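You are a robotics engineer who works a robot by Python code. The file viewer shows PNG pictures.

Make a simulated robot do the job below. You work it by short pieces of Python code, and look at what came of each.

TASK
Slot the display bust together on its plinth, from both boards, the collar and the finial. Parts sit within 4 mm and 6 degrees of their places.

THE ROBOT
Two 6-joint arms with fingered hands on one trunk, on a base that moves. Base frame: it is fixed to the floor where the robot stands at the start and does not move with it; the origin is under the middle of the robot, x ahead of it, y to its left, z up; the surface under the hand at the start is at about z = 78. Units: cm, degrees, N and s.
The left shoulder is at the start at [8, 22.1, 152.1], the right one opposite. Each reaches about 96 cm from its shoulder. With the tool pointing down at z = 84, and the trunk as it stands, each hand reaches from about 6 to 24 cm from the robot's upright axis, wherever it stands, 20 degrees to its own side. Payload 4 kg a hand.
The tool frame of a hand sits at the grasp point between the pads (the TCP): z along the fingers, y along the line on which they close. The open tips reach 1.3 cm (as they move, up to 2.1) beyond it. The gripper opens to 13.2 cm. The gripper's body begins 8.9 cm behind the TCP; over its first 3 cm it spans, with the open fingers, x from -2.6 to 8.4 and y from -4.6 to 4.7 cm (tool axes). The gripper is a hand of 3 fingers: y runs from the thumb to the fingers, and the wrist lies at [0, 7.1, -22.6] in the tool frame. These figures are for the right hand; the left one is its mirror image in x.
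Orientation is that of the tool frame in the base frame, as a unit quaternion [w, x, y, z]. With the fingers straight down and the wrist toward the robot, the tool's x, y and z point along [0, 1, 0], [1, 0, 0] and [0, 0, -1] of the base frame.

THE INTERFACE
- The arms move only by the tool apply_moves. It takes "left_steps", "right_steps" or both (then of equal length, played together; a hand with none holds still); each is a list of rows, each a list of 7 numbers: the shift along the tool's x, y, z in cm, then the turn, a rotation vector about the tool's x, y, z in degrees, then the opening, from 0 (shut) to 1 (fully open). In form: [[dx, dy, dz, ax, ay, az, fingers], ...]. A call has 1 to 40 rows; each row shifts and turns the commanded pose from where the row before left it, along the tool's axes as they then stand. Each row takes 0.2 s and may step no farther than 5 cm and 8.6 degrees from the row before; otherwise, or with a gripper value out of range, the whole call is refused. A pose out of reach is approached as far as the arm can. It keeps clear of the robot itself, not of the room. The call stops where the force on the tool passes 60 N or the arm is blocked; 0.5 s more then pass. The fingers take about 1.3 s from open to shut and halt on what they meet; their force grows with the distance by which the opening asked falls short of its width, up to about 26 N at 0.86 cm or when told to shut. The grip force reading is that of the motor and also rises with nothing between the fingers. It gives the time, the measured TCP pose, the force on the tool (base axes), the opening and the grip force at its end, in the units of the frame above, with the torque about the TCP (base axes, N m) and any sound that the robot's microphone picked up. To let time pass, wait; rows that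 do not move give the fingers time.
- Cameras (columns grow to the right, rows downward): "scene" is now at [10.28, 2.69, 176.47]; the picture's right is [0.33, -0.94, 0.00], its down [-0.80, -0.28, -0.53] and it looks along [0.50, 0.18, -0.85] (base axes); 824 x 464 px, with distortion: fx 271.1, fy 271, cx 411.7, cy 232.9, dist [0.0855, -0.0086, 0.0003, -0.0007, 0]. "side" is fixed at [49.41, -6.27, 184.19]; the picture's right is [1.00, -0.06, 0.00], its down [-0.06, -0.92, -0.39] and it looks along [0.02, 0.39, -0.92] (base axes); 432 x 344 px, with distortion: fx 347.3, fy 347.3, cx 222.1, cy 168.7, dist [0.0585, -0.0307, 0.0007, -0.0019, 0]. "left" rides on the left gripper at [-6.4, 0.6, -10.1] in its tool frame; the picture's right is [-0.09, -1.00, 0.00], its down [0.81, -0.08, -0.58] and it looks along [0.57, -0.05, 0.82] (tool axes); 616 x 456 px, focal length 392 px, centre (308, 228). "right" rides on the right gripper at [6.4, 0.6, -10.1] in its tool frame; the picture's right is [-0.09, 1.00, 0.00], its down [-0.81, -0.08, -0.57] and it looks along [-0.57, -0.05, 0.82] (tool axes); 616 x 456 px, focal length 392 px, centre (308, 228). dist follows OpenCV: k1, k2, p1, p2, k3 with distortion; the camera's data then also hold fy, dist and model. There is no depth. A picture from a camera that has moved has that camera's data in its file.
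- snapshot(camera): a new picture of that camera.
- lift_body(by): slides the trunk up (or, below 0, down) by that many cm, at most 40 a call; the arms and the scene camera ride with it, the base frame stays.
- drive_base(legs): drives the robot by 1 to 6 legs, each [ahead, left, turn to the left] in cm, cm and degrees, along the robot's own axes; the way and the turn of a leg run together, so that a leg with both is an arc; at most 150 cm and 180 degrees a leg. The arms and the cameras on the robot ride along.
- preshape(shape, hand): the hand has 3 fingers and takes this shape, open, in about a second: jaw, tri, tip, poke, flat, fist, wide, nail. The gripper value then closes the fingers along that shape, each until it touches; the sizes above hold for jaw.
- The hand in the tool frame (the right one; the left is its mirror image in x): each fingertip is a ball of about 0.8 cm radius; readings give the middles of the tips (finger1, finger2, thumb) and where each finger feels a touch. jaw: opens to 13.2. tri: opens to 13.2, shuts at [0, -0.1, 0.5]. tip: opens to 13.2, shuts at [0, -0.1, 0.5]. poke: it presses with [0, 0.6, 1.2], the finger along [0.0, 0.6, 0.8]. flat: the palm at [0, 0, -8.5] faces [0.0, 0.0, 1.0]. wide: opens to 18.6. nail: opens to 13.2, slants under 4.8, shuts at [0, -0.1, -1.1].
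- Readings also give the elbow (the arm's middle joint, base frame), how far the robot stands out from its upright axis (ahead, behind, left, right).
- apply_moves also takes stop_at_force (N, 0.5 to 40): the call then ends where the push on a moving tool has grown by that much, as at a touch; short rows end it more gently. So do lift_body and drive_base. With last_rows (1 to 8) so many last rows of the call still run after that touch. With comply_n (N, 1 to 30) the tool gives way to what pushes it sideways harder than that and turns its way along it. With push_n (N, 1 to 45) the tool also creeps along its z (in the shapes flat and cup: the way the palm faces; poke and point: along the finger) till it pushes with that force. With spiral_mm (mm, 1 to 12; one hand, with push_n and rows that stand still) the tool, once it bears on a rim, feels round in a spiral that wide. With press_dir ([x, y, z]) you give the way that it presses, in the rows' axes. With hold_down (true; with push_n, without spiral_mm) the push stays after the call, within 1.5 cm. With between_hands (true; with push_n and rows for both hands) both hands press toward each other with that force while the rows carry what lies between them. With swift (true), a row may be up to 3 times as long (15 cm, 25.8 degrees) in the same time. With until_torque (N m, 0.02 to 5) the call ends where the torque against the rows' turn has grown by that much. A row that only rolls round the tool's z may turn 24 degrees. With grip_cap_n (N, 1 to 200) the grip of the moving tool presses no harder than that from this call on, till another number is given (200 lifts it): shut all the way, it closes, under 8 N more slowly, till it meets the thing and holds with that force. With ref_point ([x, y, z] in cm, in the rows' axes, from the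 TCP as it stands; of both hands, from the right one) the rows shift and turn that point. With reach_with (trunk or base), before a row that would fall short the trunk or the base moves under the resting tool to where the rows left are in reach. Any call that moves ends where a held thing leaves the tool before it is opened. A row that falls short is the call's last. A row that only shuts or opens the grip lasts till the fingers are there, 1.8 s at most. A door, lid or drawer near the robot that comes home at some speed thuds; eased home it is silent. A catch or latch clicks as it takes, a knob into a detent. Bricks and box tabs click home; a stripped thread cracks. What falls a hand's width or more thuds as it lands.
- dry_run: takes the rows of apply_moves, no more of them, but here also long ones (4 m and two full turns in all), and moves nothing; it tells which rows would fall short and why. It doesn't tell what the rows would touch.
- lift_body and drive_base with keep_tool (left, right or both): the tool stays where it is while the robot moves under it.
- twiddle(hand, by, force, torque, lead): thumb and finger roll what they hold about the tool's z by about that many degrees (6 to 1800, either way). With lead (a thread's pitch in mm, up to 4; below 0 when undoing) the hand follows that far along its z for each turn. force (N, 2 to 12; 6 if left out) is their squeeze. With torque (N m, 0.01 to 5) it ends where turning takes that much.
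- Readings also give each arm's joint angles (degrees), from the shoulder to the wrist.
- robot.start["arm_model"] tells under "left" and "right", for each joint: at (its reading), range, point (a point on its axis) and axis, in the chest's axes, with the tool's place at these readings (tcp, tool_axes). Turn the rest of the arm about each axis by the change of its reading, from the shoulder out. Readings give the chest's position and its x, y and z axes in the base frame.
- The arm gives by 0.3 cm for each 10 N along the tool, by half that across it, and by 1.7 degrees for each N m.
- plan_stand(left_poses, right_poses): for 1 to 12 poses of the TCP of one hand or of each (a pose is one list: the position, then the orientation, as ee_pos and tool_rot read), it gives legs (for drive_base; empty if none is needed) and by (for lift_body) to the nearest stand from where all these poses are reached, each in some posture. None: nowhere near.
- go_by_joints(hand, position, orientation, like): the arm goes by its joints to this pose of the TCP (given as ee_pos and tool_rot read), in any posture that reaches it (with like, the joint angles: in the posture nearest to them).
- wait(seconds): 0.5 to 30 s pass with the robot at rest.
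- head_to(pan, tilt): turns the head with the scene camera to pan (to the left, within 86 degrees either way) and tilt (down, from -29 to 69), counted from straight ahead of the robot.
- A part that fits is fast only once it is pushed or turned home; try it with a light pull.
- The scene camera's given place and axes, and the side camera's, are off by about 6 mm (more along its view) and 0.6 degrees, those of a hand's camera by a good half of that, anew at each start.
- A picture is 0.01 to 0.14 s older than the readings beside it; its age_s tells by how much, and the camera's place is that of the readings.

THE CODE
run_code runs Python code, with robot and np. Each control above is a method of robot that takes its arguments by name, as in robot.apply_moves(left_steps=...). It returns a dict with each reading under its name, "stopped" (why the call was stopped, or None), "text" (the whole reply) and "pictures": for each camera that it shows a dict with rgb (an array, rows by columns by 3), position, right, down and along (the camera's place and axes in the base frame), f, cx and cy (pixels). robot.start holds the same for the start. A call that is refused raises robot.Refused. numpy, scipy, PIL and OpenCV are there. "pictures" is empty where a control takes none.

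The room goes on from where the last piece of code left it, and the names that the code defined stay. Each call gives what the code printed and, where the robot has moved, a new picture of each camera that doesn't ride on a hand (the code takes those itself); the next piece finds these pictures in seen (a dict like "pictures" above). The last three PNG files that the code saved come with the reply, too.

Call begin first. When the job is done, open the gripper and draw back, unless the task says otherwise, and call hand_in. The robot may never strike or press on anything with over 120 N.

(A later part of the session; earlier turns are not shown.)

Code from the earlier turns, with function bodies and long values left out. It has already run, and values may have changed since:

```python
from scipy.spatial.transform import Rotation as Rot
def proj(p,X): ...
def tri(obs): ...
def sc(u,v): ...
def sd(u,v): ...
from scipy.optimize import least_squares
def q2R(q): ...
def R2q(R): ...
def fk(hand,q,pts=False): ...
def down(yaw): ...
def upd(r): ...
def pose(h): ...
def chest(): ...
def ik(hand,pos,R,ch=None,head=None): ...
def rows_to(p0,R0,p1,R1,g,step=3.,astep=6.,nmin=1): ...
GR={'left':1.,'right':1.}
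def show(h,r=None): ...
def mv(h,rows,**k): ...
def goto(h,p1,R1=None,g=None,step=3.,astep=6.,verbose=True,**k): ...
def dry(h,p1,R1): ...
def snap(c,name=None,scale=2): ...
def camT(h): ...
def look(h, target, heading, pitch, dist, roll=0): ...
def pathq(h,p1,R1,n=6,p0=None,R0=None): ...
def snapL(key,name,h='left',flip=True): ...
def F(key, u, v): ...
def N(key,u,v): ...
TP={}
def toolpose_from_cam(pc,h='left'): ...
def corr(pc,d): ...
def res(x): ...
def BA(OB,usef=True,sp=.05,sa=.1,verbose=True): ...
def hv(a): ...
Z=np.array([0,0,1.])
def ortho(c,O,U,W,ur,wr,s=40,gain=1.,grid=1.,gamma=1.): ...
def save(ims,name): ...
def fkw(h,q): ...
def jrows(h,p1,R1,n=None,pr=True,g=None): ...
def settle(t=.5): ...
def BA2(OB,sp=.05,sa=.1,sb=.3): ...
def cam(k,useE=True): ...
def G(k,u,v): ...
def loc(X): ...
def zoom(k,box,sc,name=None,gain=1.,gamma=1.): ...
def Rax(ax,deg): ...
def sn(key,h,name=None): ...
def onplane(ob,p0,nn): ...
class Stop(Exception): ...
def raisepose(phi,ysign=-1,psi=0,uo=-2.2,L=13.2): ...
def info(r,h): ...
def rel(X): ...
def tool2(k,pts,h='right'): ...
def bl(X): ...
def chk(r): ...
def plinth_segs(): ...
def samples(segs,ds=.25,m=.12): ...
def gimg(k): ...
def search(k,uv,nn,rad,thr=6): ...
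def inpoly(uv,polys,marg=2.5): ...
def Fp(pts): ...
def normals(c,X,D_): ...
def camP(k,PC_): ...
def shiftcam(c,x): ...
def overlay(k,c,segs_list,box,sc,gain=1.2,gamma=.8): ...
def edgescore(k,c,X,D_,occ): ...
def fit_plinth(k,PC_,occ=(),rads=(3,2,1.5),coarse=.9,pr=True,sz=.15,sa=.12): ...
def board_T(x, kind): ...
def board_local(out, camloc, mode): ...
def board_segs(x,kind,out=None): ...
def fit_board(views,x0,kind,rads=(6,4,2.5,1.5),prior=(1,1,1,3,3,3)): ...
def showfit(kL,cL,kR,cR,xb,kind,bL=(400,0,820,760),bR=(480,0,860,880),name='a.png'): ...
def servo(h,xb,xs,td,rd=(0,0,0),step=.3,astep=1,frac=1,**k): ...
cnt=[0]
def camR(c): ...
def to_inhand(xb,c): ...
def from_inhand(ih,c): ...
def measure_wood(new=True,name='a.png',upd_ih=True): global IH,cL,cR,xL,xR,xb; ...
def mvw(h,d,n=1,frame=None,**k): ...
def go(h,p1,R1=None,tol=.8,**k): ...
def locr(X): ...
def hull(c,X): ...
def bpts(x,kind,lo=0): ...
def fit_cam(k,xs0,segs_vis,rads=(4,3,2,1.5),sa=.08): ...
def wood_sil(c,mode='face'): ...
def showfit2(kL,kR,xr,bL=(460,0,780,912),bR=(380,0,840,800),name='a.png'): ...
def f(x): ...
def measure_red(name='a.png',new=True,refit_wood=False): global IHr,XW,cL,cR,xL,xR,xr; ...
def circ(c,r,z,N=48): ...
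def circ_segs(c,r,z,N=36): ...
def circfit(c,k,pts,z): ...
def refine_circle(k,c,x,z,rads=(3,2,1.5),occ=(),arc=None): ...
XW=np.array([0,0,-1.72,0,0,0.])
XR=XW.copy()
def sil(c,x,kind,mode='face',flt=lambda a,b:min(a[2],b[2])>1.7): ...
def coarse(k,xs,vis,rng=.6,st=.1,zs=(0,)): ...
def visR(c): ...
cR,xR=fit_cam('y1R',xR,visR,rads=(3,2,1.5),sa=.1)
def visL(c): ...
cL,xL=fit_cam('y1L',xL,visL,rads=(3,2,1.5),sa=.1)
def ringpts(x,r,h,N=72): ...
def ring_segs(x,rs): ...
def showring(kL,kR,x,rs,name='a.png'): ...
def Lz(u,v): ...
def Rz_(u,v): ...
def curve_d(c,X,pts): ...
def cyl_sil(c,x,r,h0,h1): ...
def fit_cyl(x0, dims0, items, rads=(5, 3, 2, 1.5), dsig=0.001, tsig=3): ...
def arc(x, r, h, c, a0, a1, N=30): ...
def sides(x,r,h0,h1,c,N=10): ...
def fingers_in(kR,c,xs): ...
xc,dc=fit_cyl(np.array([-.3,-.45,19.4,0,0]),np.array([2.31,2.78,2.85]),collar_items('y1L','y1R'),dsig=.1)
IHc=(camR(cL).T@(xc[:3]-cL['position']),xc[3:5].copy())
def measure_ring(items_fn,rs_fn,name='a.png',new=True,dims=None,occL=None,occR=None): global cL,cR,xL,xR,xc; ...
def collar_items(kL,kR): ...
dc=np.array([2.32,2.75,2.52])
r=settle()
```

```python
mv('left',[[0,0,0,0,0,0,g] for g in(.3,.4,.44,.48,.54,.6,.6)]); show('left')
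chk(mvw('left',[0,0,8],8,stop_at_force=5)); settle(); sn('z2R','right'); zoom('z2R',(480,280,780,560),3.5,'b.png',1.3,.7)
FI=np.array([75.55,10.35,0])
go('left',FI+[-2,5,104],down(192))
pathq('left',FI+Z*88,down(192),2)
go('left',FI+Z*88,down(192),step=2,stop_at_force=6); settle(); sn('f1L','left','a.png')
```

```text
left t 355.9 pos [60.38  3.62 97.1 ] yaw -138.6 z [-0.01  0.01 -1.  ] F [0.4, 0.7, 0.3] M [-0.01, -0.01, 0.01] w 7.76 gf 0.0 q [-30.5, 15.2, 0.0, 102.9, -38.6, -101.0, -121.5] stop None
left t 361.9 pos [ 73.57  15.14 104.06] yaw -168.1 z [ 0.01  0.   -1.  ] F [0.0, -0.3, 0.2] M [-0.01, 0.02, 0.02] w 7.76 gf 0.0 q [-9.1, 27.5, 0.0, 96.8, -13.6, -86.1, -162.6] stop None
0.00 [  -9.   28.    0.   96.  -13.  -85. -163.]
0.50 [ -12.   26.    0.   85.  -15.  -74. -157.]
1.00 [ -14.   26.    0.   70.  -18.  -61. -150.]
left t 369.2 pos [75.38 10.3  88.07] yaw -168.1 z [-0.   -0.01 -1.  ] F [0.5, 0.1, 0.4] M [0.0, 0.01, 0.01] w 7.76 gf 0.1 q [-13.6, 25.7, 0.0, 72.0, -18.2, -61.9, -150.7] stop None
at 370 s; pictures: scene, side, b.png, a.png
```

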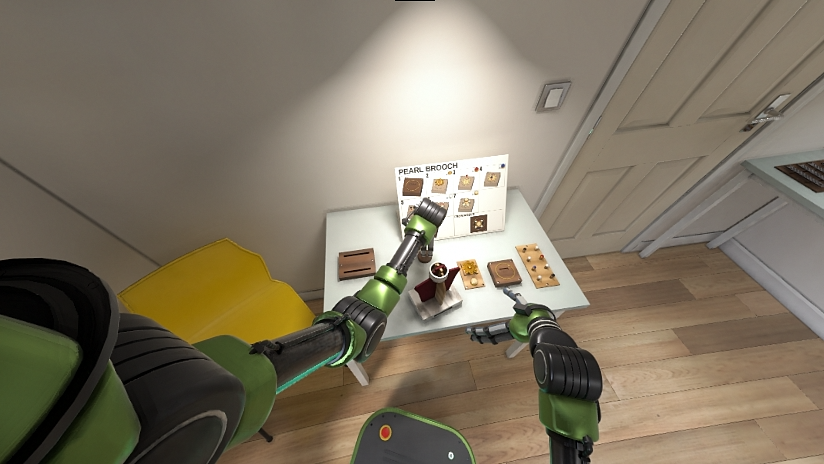

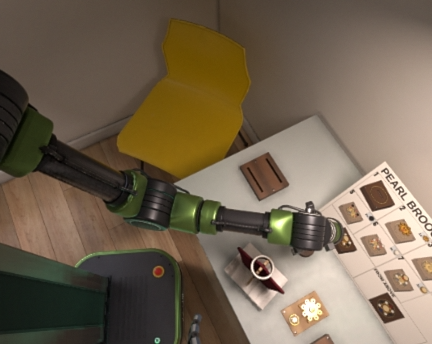

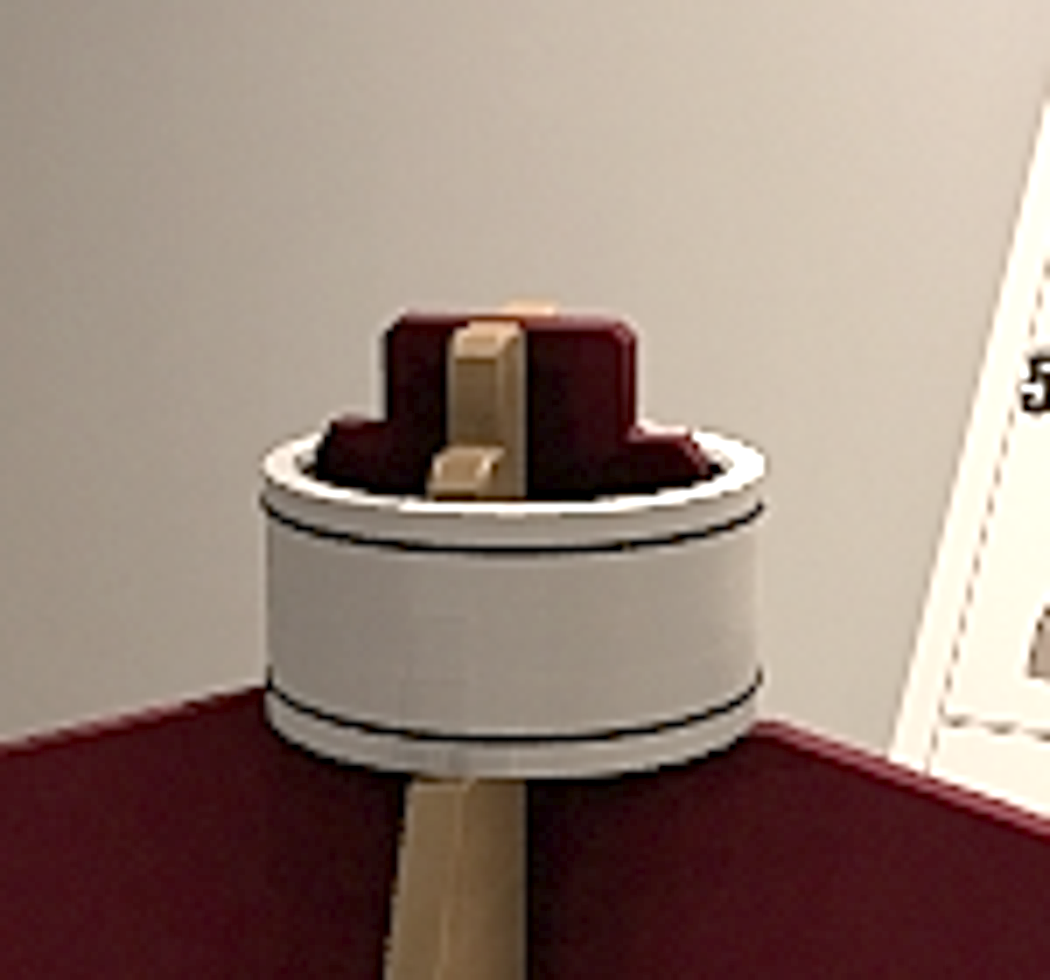

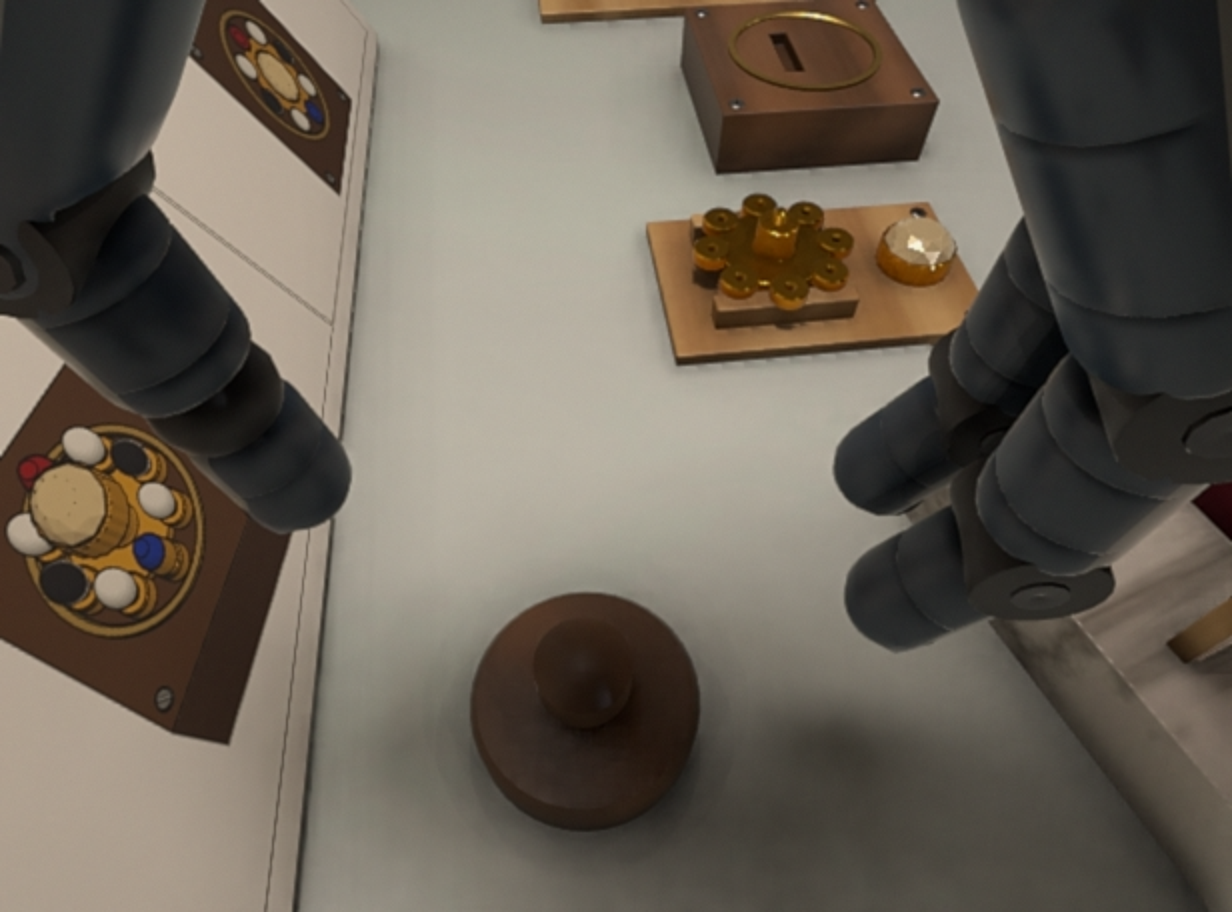

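```python
c=cam('x3L')
xb_=circfit(c,'x3L',[(400,283),(440,318),(500,331),(560,321),(610,292)],78.1); print('bottom',xb_)
for z in(79.5,79.7,79.9):
    xt=circfit(c,'x3L',[(382,215),(632,205),(490,271),(415,158),(595,145),(420,257),(580,255)],z); print(z,xt,refine_circle('x3L',c,xt,z,occ=[Fp([(440,70),(555,70),(555,190),(440,190)])]))
c=cam('f1L')
for z in(79.6,79.75):
    xt=circfit(c,'f1L',[(471,700),(700,700),(585,592),(505,622),(665,622)],z); xt=refine_circle('f1L',c,xt,z,arc=lambda d:d@c['along']>-.5); print('f1L',z,xt,xt[:2]-pose('left')[0][:2])
```

```text
bottom [75.67 10.44  2.8 ]
79.5 [75.69 10.31  2.71] [75.72 10.33  2.65]
79.7 [75.53 10.54  2.66] [75.57 10.56  2.6 ]
79.9 [75.38 10.78  2.61] [75.41 10.79  2.55]
f1L 79.6 [75.61 10.76  2.72] [0.23 0.51]
f1L 79.75 [75.6  10.81  2.7 ] [0.22 0.56]
at 370 s; pictures: none, as the robot has not moved
```

```python
GR['left']=.56
chk(mvw('left',[.42,.55,-2],3,frame='w'))
chk(mvw('left',[0,0,-5.2],12,frame='w',stop_at_force=3)); settle(); show('left'); sn('f2L','left')
r=mvw('left',[0,0,-1.6],16,frame='w',stop_at_force=2); show('left'); r=settle(); info(r,'left'); sn('f3L','left','a.png')
```

```text
left t 374.2 pos [75.96 11.04 80.75] yaw -168.1 z [-0.   -0.01 -1.  ] F [-0.1, -0.4, 0.4] M [-0.01, -0.02, -0.02] w 7.34 gf 0.1 q [-13.0, 27.6, 0.0, 56.7, -20.8, -49.0, -146.0] stop None
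left t 378.1 pos [76.15 10.96 79.33] yaw -168.1 z [-0.   -0.01 -1.  ] F [0.4, 0.3, 0.9] M [-0.01, 0.03, 0.03] w 7.34 gf 0.0 q [-13.0, 28.4, 0.0, 53.1, -21.8, -46.5, -144.7] stop stopped in row 16 (left hand): the force on the tool changed by as much as was asked; the commanded pose now lies on the row's line, as far along as the tool got
['left_mean force: [0.29, -0.02, 0.11]', 'left_fingertips: [[-1.18, 4.47, 0.47], [1.16, 4.51, 0.56], [0.04, -4.59, 0.37]]'] []
at 379 s; pictures: scene, side, a.png
```

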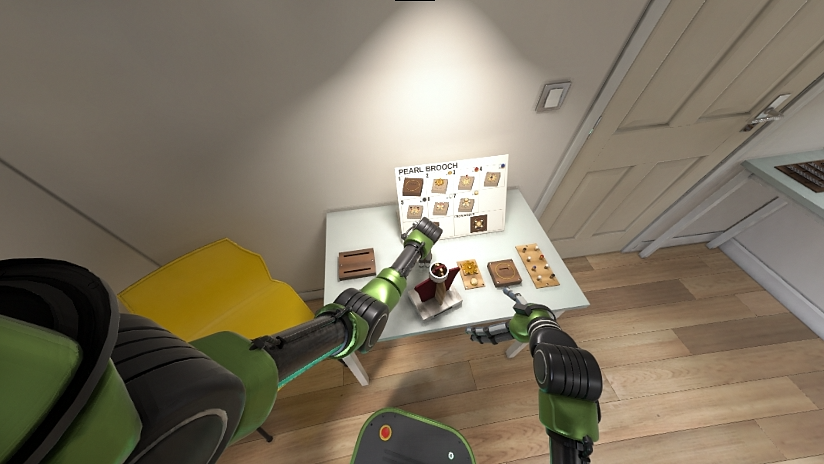

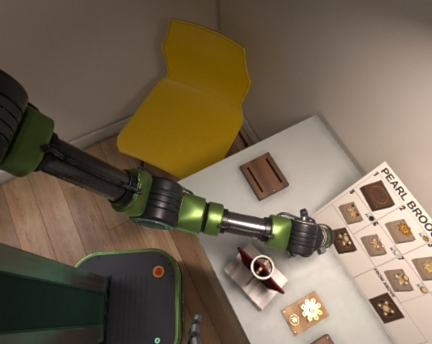

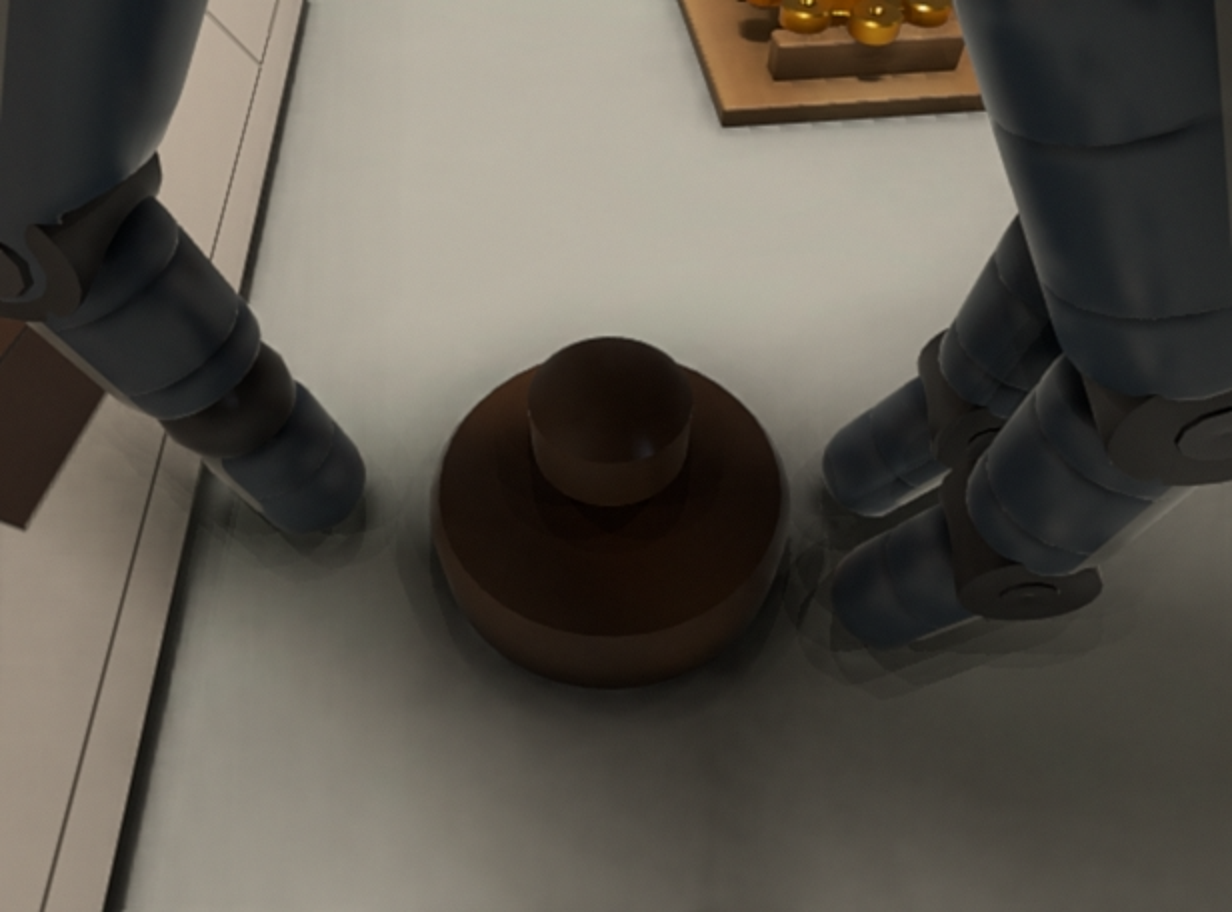

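```python
chk(mvw('left',[-.08,0,.12],1,frame='w'))
r=mv('left',[[0,0,0,0,0,0,g] for g in(.52,.48,.45,.42,.39,.36,.3,0,0)],grip_cap_n=10); r=settle(); show('left'); info(r,'left')
sn('f4L','left')
chk(mvw('left',[0,0,2],6,frame='w')); r=settle(); info(r,'left'); sn('f5L','left','a.png')
go('left',[73,14,104],down(200),step=1,astep=2)
go('left',[66,13,111],down(205),step=1,astep=2); settle(); sn('f6R','right','b.png')
```

```text
left t 382.3 pos [75.95 11.   79.57] yaw -168.1 z [-0.   -0.01 -1.  ] F [-0.4, -0.2, -0.4] M [-0.04, -0.01, -0.02] w 4.97 gf 10.3 q [-12.9, 28.2, 0.0, 53.6, -21.6, -46.7, -144.9] stop None
['left_mean force: [-0.07, 0.27, -0.05]', 'left_fingertips: [[-1.17, 3.23, 0.49], [1.18, 3.29, 0.55], [0.02, -3.23, 0.37]]', 'left_touch: [[-0.99, 2.69, 0.55], [1.07, 2.71, 0.53], [0.06, -2.6, 0.42]]'] []
['left_mean force: [-0.12, -0.09, -0.16]', 'left_fingertips: [[-1.17, 3.23, 0.49], [1.18, 3.29, 0.55], [0.02, -3.23, 0.37]]', 'left_touch: [[-1.12, 2.7, 0.5], [1.05, 2.81, 0.47], [0.08, -2.57, 0.46]]'] []
left t 389.6 pos [ 73.15  14.07 104.07] yaw -160.0 z [ 0.  0. -1.] F [0.8, 0.1, 0.5] M [0.0, 0.0, 0.02] w 4.97 gf 10.2 q [-11.4, 27.8, 0.0, 96.1, -19.7, -88.3, -154.1] stop None
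left t 392.2 pos [ 65.83  13.01 110.79] yaw -155.0 z [-0. -0. -1.] F [-1.6, -0.8, -0.3] M [-0.03, 0.04, 0.03] w 4.97 gf 10.6 q [-15.2, 26.1, 0.0, 113.3, -25.4, -105.2, -153.9] stop None
at 393 s; pictures: scene, side, a.png, b.png
```

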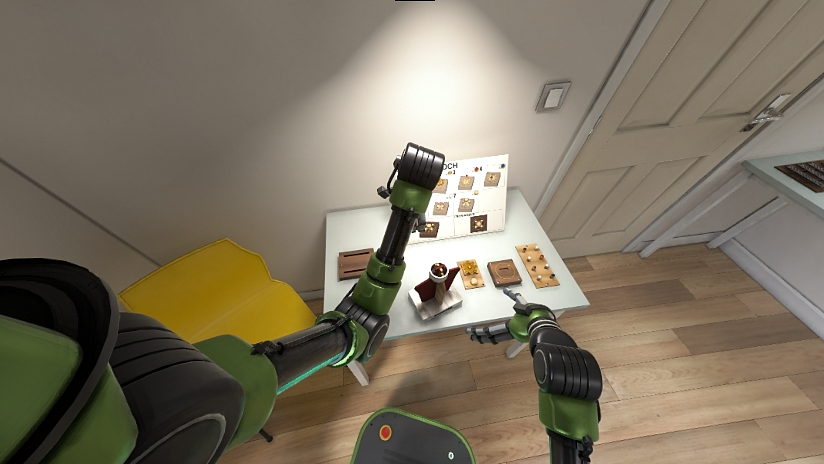

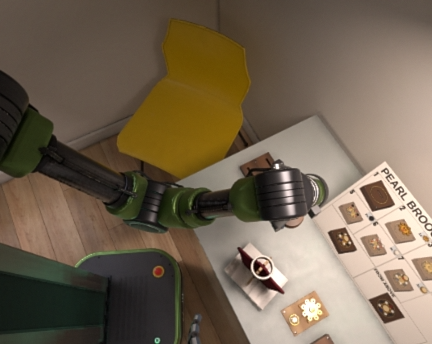

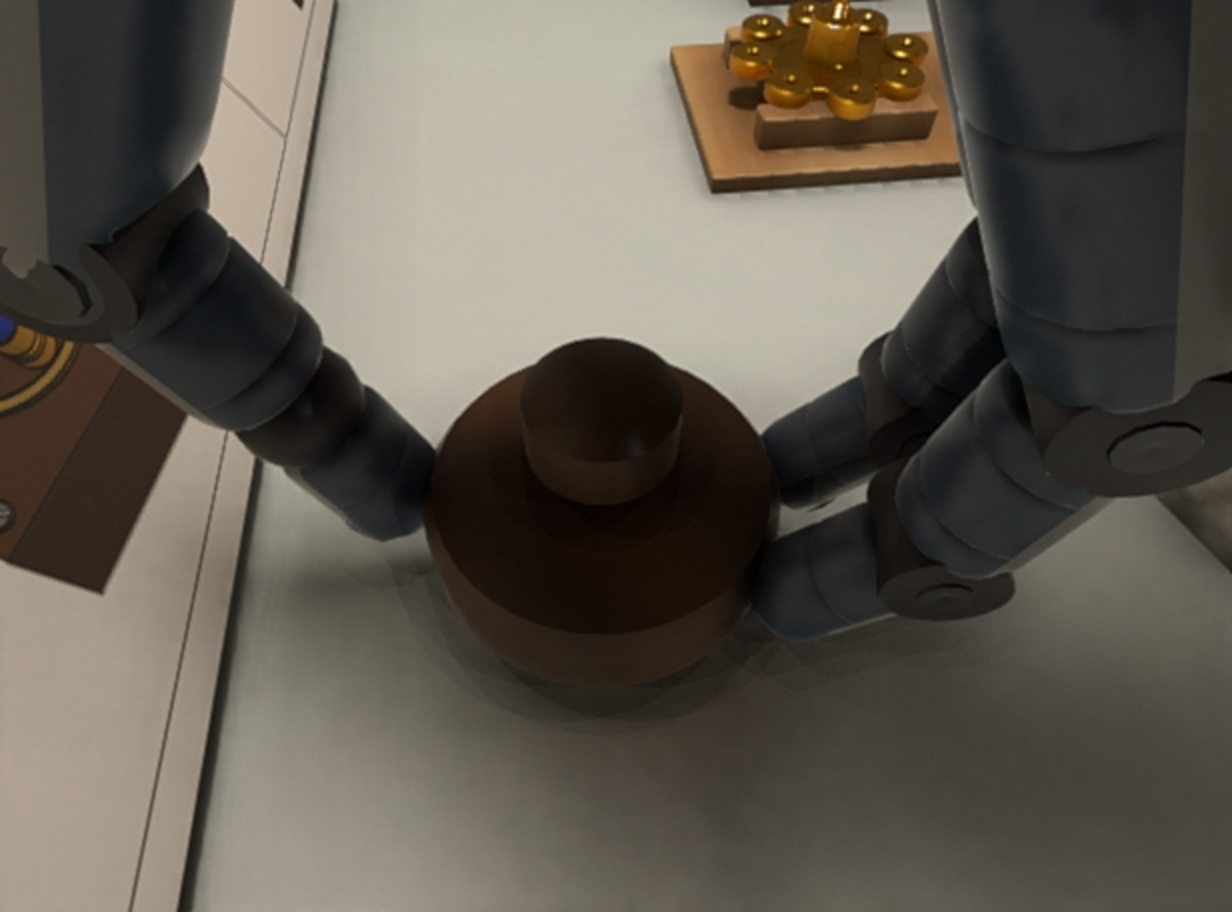

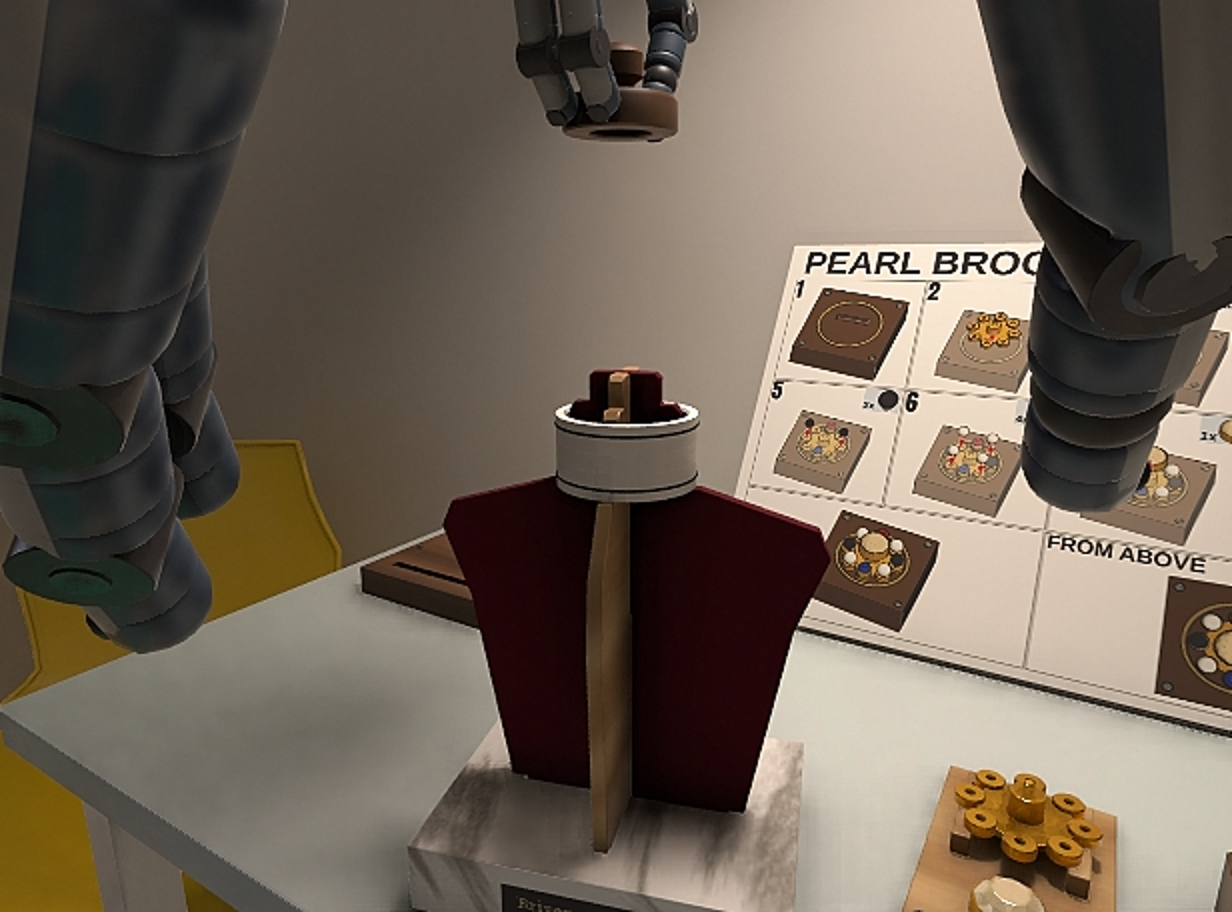

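```python
zoom('f6R',(540,30,710,160),6,'c.png',1.5,.7)
go('left',[62,7,104],down(215),step=1,astep=2)
go('left',[60.2,3.6,102.2],down(221.3),step=.6,astep=2); r=settle(); info(r,'left')
cnt[0]+=1; kL,kR='y%dL'%cnt[0],'y%dR'%cnt[0]
sn(kL,'left','a.png'); sn(kR,'right'); zoom(kR,(480,240,780,540),3.5,'b.png',1.3,.7);
```

```text
left t 395.2 pos [ 62.25   6.93 104.18] yaw -145.0 z [-0.  0. -1.] F [1.2, 0.3, 0.0] M [0.01, 0.01, 0.01] w 4.97 gf 10.2 q [-25.3, 19.0, 0.0, 110.5, -35.4, -104.1, -136.3] stop None
left t 398.0 pos [ 60.05   3.7  102.31] yaw -138.7 z [ 0.  0. -1.] F [0.1, 0.4, 0.5] M [0.03, -0.01, -0.02] w 4.97 gf 10.7 q [-30.6, 18.0, 0.0, 108.4, -40.1, -107.0, -126.7] stop None
['left_mean force: [0.24, 0.24, -0.15]', 'left_fingertips: [[-1.17, 3.23, 0.49], [1.18, 3.29, 0.55], [0.02, -3.23, 0.37]]', 'left_touch: [[-1.03, 2.67, 0.45], [1.11, 2.83, 0.49], [0.11, -2.54, 0.39]]'] []
at 399 s; pictures: scene, side, c.png, a.png, b.png
```

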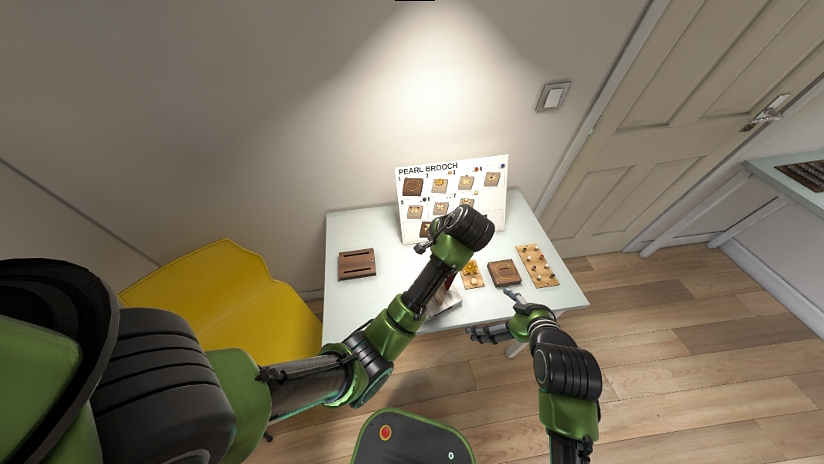

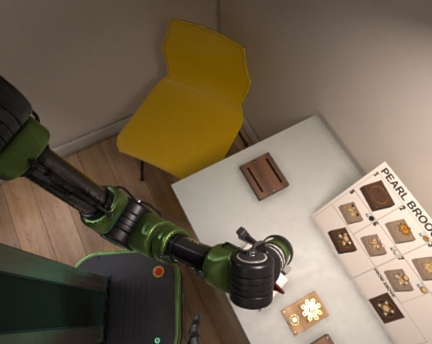

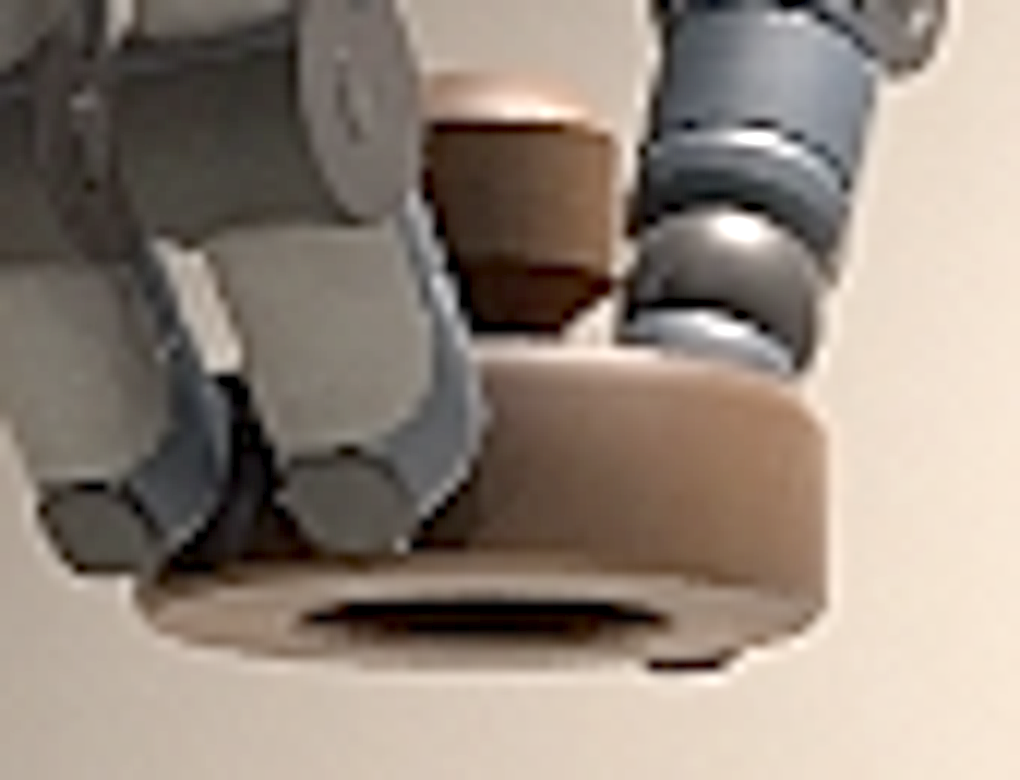

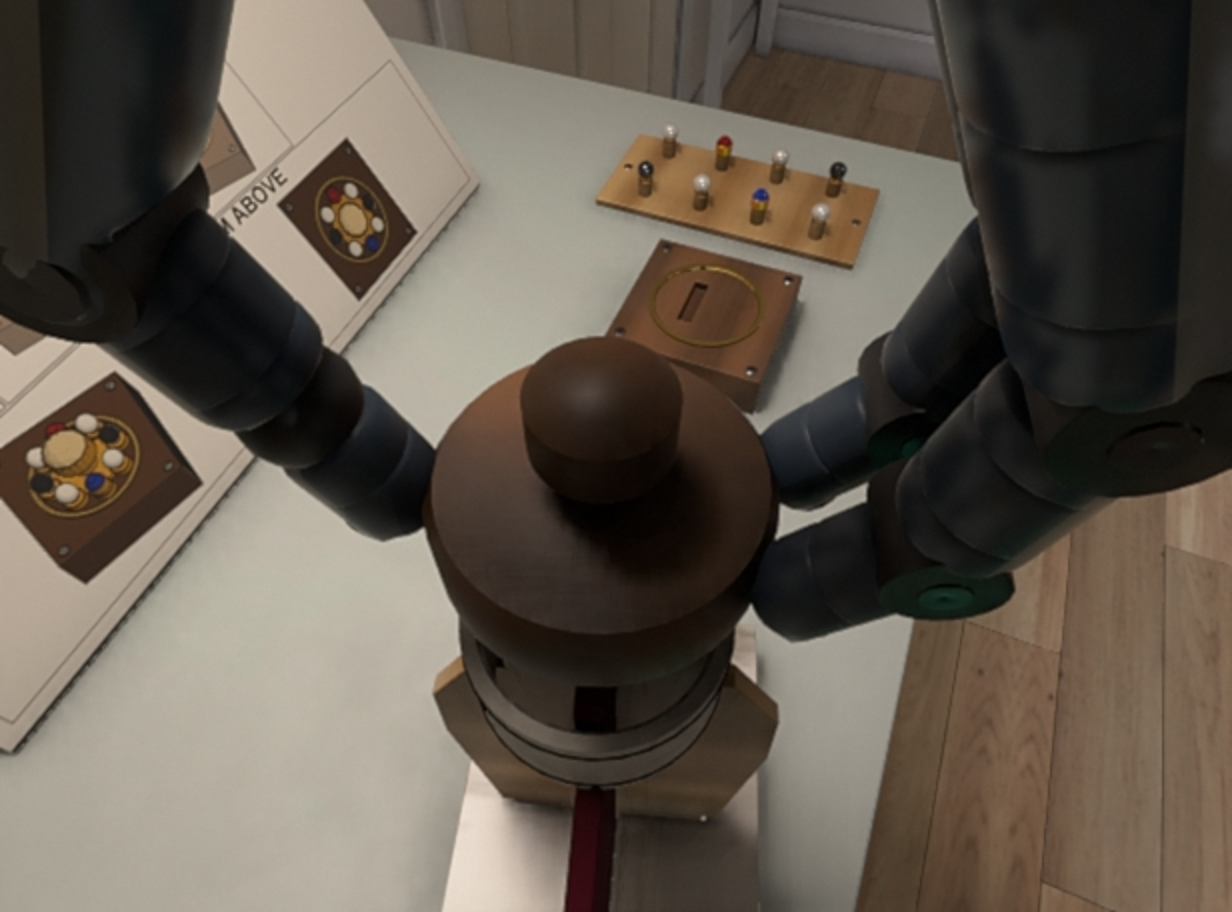

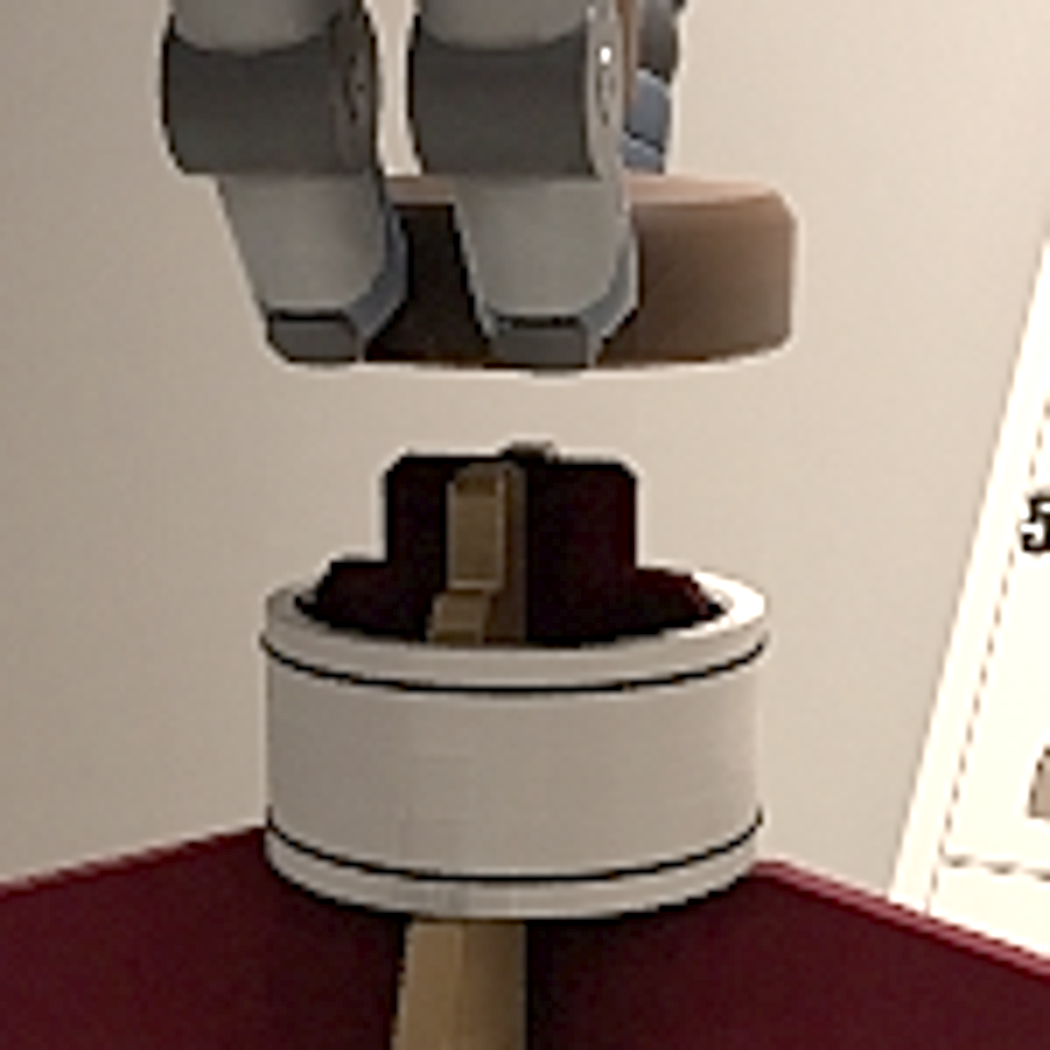

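```python
FINOCC=[Fp([(425,500),(470,390),(600,335),(740,390),(780,510),(750,610),(690,670),(600,690),(500,665),(440,590)])]
XC=np.array([0,0,13.88,0,0.])
def arc_segs(x,r,h,c,a0,a1,N=8):
    X,_=arc(x,r,h,c,a0,a1,N); return [(X[i],X[i+1]) for i in range(N-1)]
def visL(c):
    ro=hull(c,bpts(XR,'red')); co=hull(c,np.concatenate([ringpts(XC,2.85,h)[0] for h in(0,2.85)]))
    return [(sil(c,XW,'wood',flt=lambda a,b:1.7<min(a[2],b[2]) and max(a[2],b[2])<15.7 and min(abs(a[0]),abs(b[0]))>.5),FINOCC+[ro,co]),
            (sil(c,XR,'red','edge',flt=lambda a,b:min(a[2],b[2])>14 and max(a[0],b[0])<-2.3),FINOCC+[co]),
            (arc_segs(XC,2.32,2.82,c,-70,70,12),FINOCC)]
def visR(c):
    co=hull(c,np.concatenate([ringpts(XC,2.85,h)[0] for h in(0,2.9)]))
    return [(sil(c,XR,'red',flt=lambda a,b:min(a[2],b[2])>1.7 and min(abs(a[0]),abs(b[0]))>1.0),[co]),(plinth_segs()[12:],[hull(c,bpts(XR,'red')),hull(c,bpts(XW,'wood'))])]
xL=coarse(kL,np.r_[xL[:3],0,0,0],visL,rng=.4,st=.08,zs=(-.1,0,.1)); cL,xL=fit_cam(kL,xL,visL,rads=(3,2,1.5),sa=.08)
cR,xR=fit_cam(kR,xR,visR,rads=(2,1.5),sa=.1)
# finial radius from the picture of its underside
c6=cam('f6R'); p6=TP['f6R']['left'][0]
print('radius',np.linalg.norm(onplane(G('f6R',540+828/6,30+600/6),p6,c6['along'])-onplane(G('f6R',540+135/6,30+600/6),p6,c6['along']))/2)
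def Rq(u,v): return Fp([(480+u/3.5,240+v/3.5)])[0]
top=Fp([(433,480),(770,490),(600,633),(500,605),(700,607),(480,392),(725,395),(447,540),(757,545)])
def f(x):
    r=[curve_d(cL,ringpts(x,x[5],x[6],120)[0],np.array(top))]
    s=cyl_sil(cR,x,x[7],0,1.5); 
    e=max(s,key=lambda ab:-proj(cR,ab[0])[0,0]); r.append(curve_d(cR,np.array(e),np.array([Rq(796,230),Rq(792,335)])))
    r.append(curve_d(cR,ringpts(x,x[7],0,120)[0],np.array([Rq(700,362),Rq(420,366)])))
    r.append(curve_d(cR,ringpts(x,x[5],x[6],120)[0],np.array([Rq(700,203),Rq(420,203)])))
    return np.r_[np.concatenate(r)/.4,x[3:5]/1,(x[5]-2.62)/.1,(x[6]-1.75)/.1,(x[7]-2.77)/.03]
s=least_squares(f,[.2,0,19.5,0,0,2.62,1.75,2.77]); print(s.x,s.fun.round(1))
xf=s.x[:5]; df=s.x[5:]
def showfin(kL,kR,x,name='a.png'):
    L=[(board_segs(XW,'wood'),(0,255,255)),(board_segs(XR,'red'),(255,255,0)),(ring_segs(x,[(df[0],df[1]),(df[2],0),(1.5,0)]),(0,255,0)),(ring_segs(XC,[(2.32,2.82),(2.77,0)]),(255,0,255))]
    a=overlay(kL,cL,L,(400,320,810,900),1.9,1.4,.6);b=overlay(kR,cR,L,(500,240,740,540),3.2,1.3,.7)
    H=max(len(a),len(b)); save([np.pad(i,((0,H-len(i)),(0,0),(0,0))) for i in(a,b)],name)
showfin(kL,kR,xf)
```

```text
y15L cam shift [-0.33 -0.04  0.04  0.34 -0.08 -0.26] n [108, 13, 16] med 0.18
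y15R cam shift [-0.18 -0.32 -0.13  0.31 -0.04  0.23] n [145, 109] med 0.32
radius 2.771112054040263
[ 0.35 -0.1  19.64  1.81 -0.46  2.59  1.57  2.7 ] [ 1.2 -0.1  0.3  1.6  0.4  0.9  0.3 -3.3 -0.9 -1.1  2.   0.1 -0.6  1.5
 -0.5  1.8 -0.5 -0.3 -1.8 -2.4]
at 399 s; pictures: a.png
```

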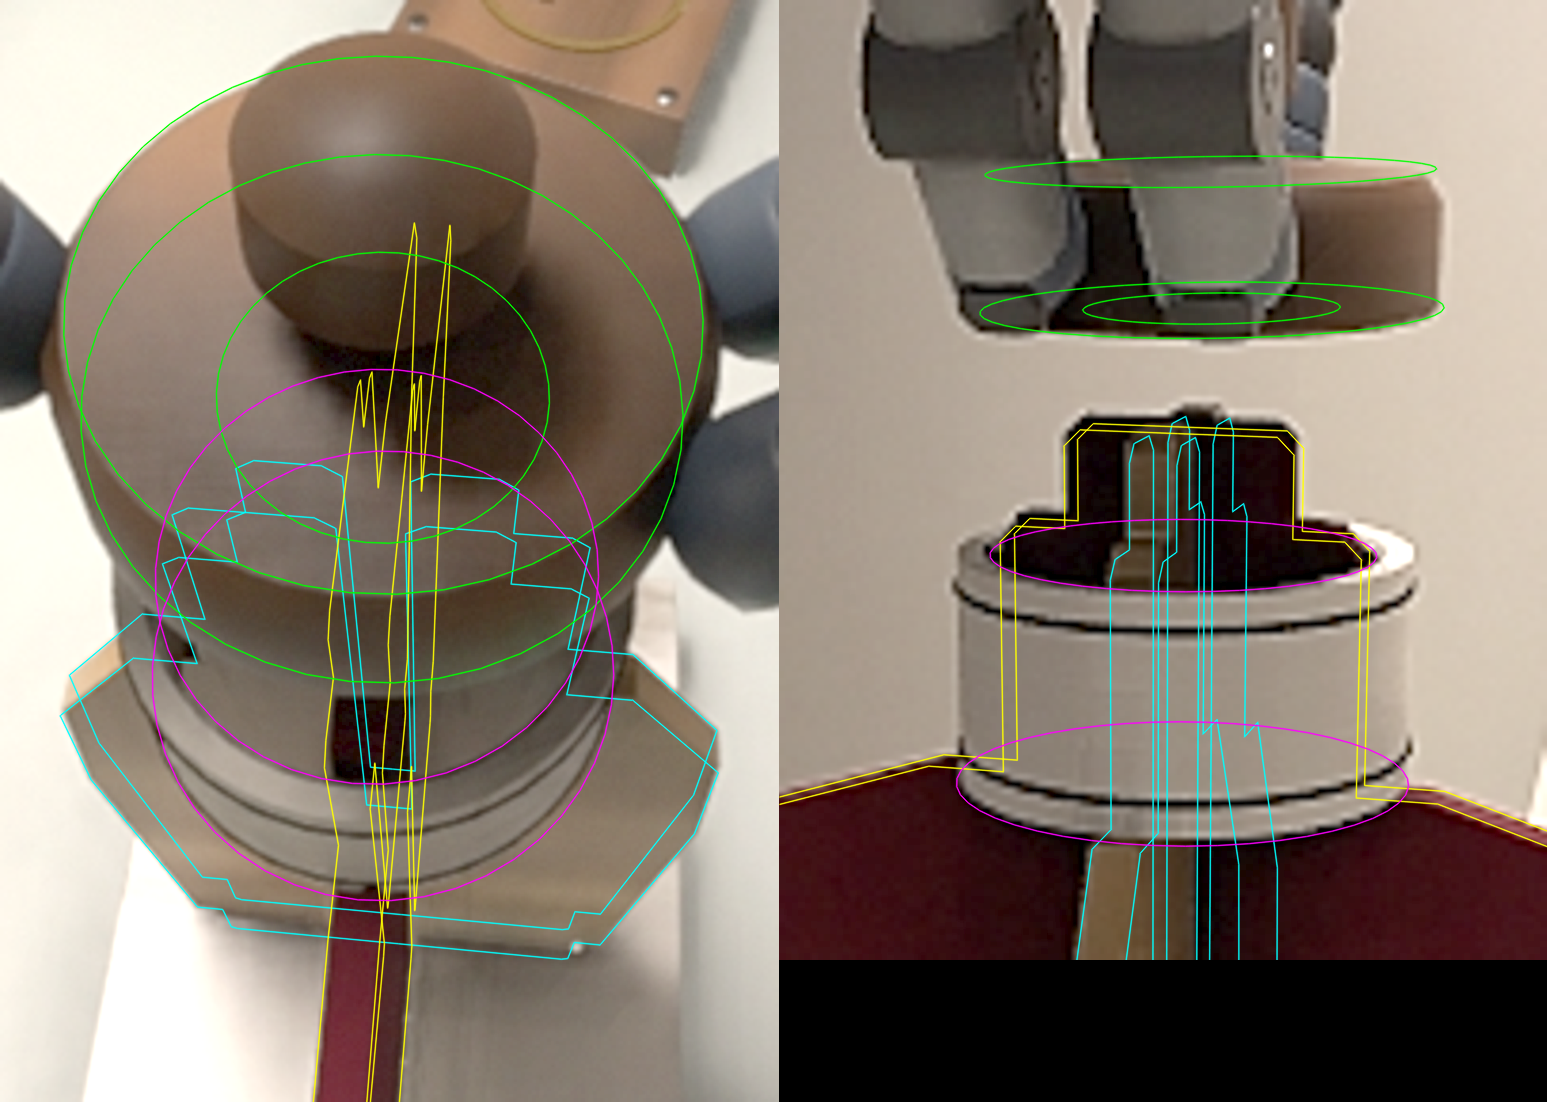

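```python
r=mvw('left',[-.28,.08,-1.0],5,stop_at_force=3)
info(r,'left')
settle(0.6)
sn('f10','right','a.png'); zoom('f10',(480,240,780,540),3.5,'b.png',1.3,.7)
sn('f10L','left','c.png')
```

```text
['left_fingertips: [[-1.17, 3.23, 0.49], [1.18, 3.29, 0.55], [0.02, -3.23, 0.37]]', 'left_touch: [[-0.98, 2.78, 0.52], [1.12, 2.76, 0.5], [0.05, -2.64, 0.46]]'] []
at 401 s; pictures: scene, side, a.png, b.png, c.png
```

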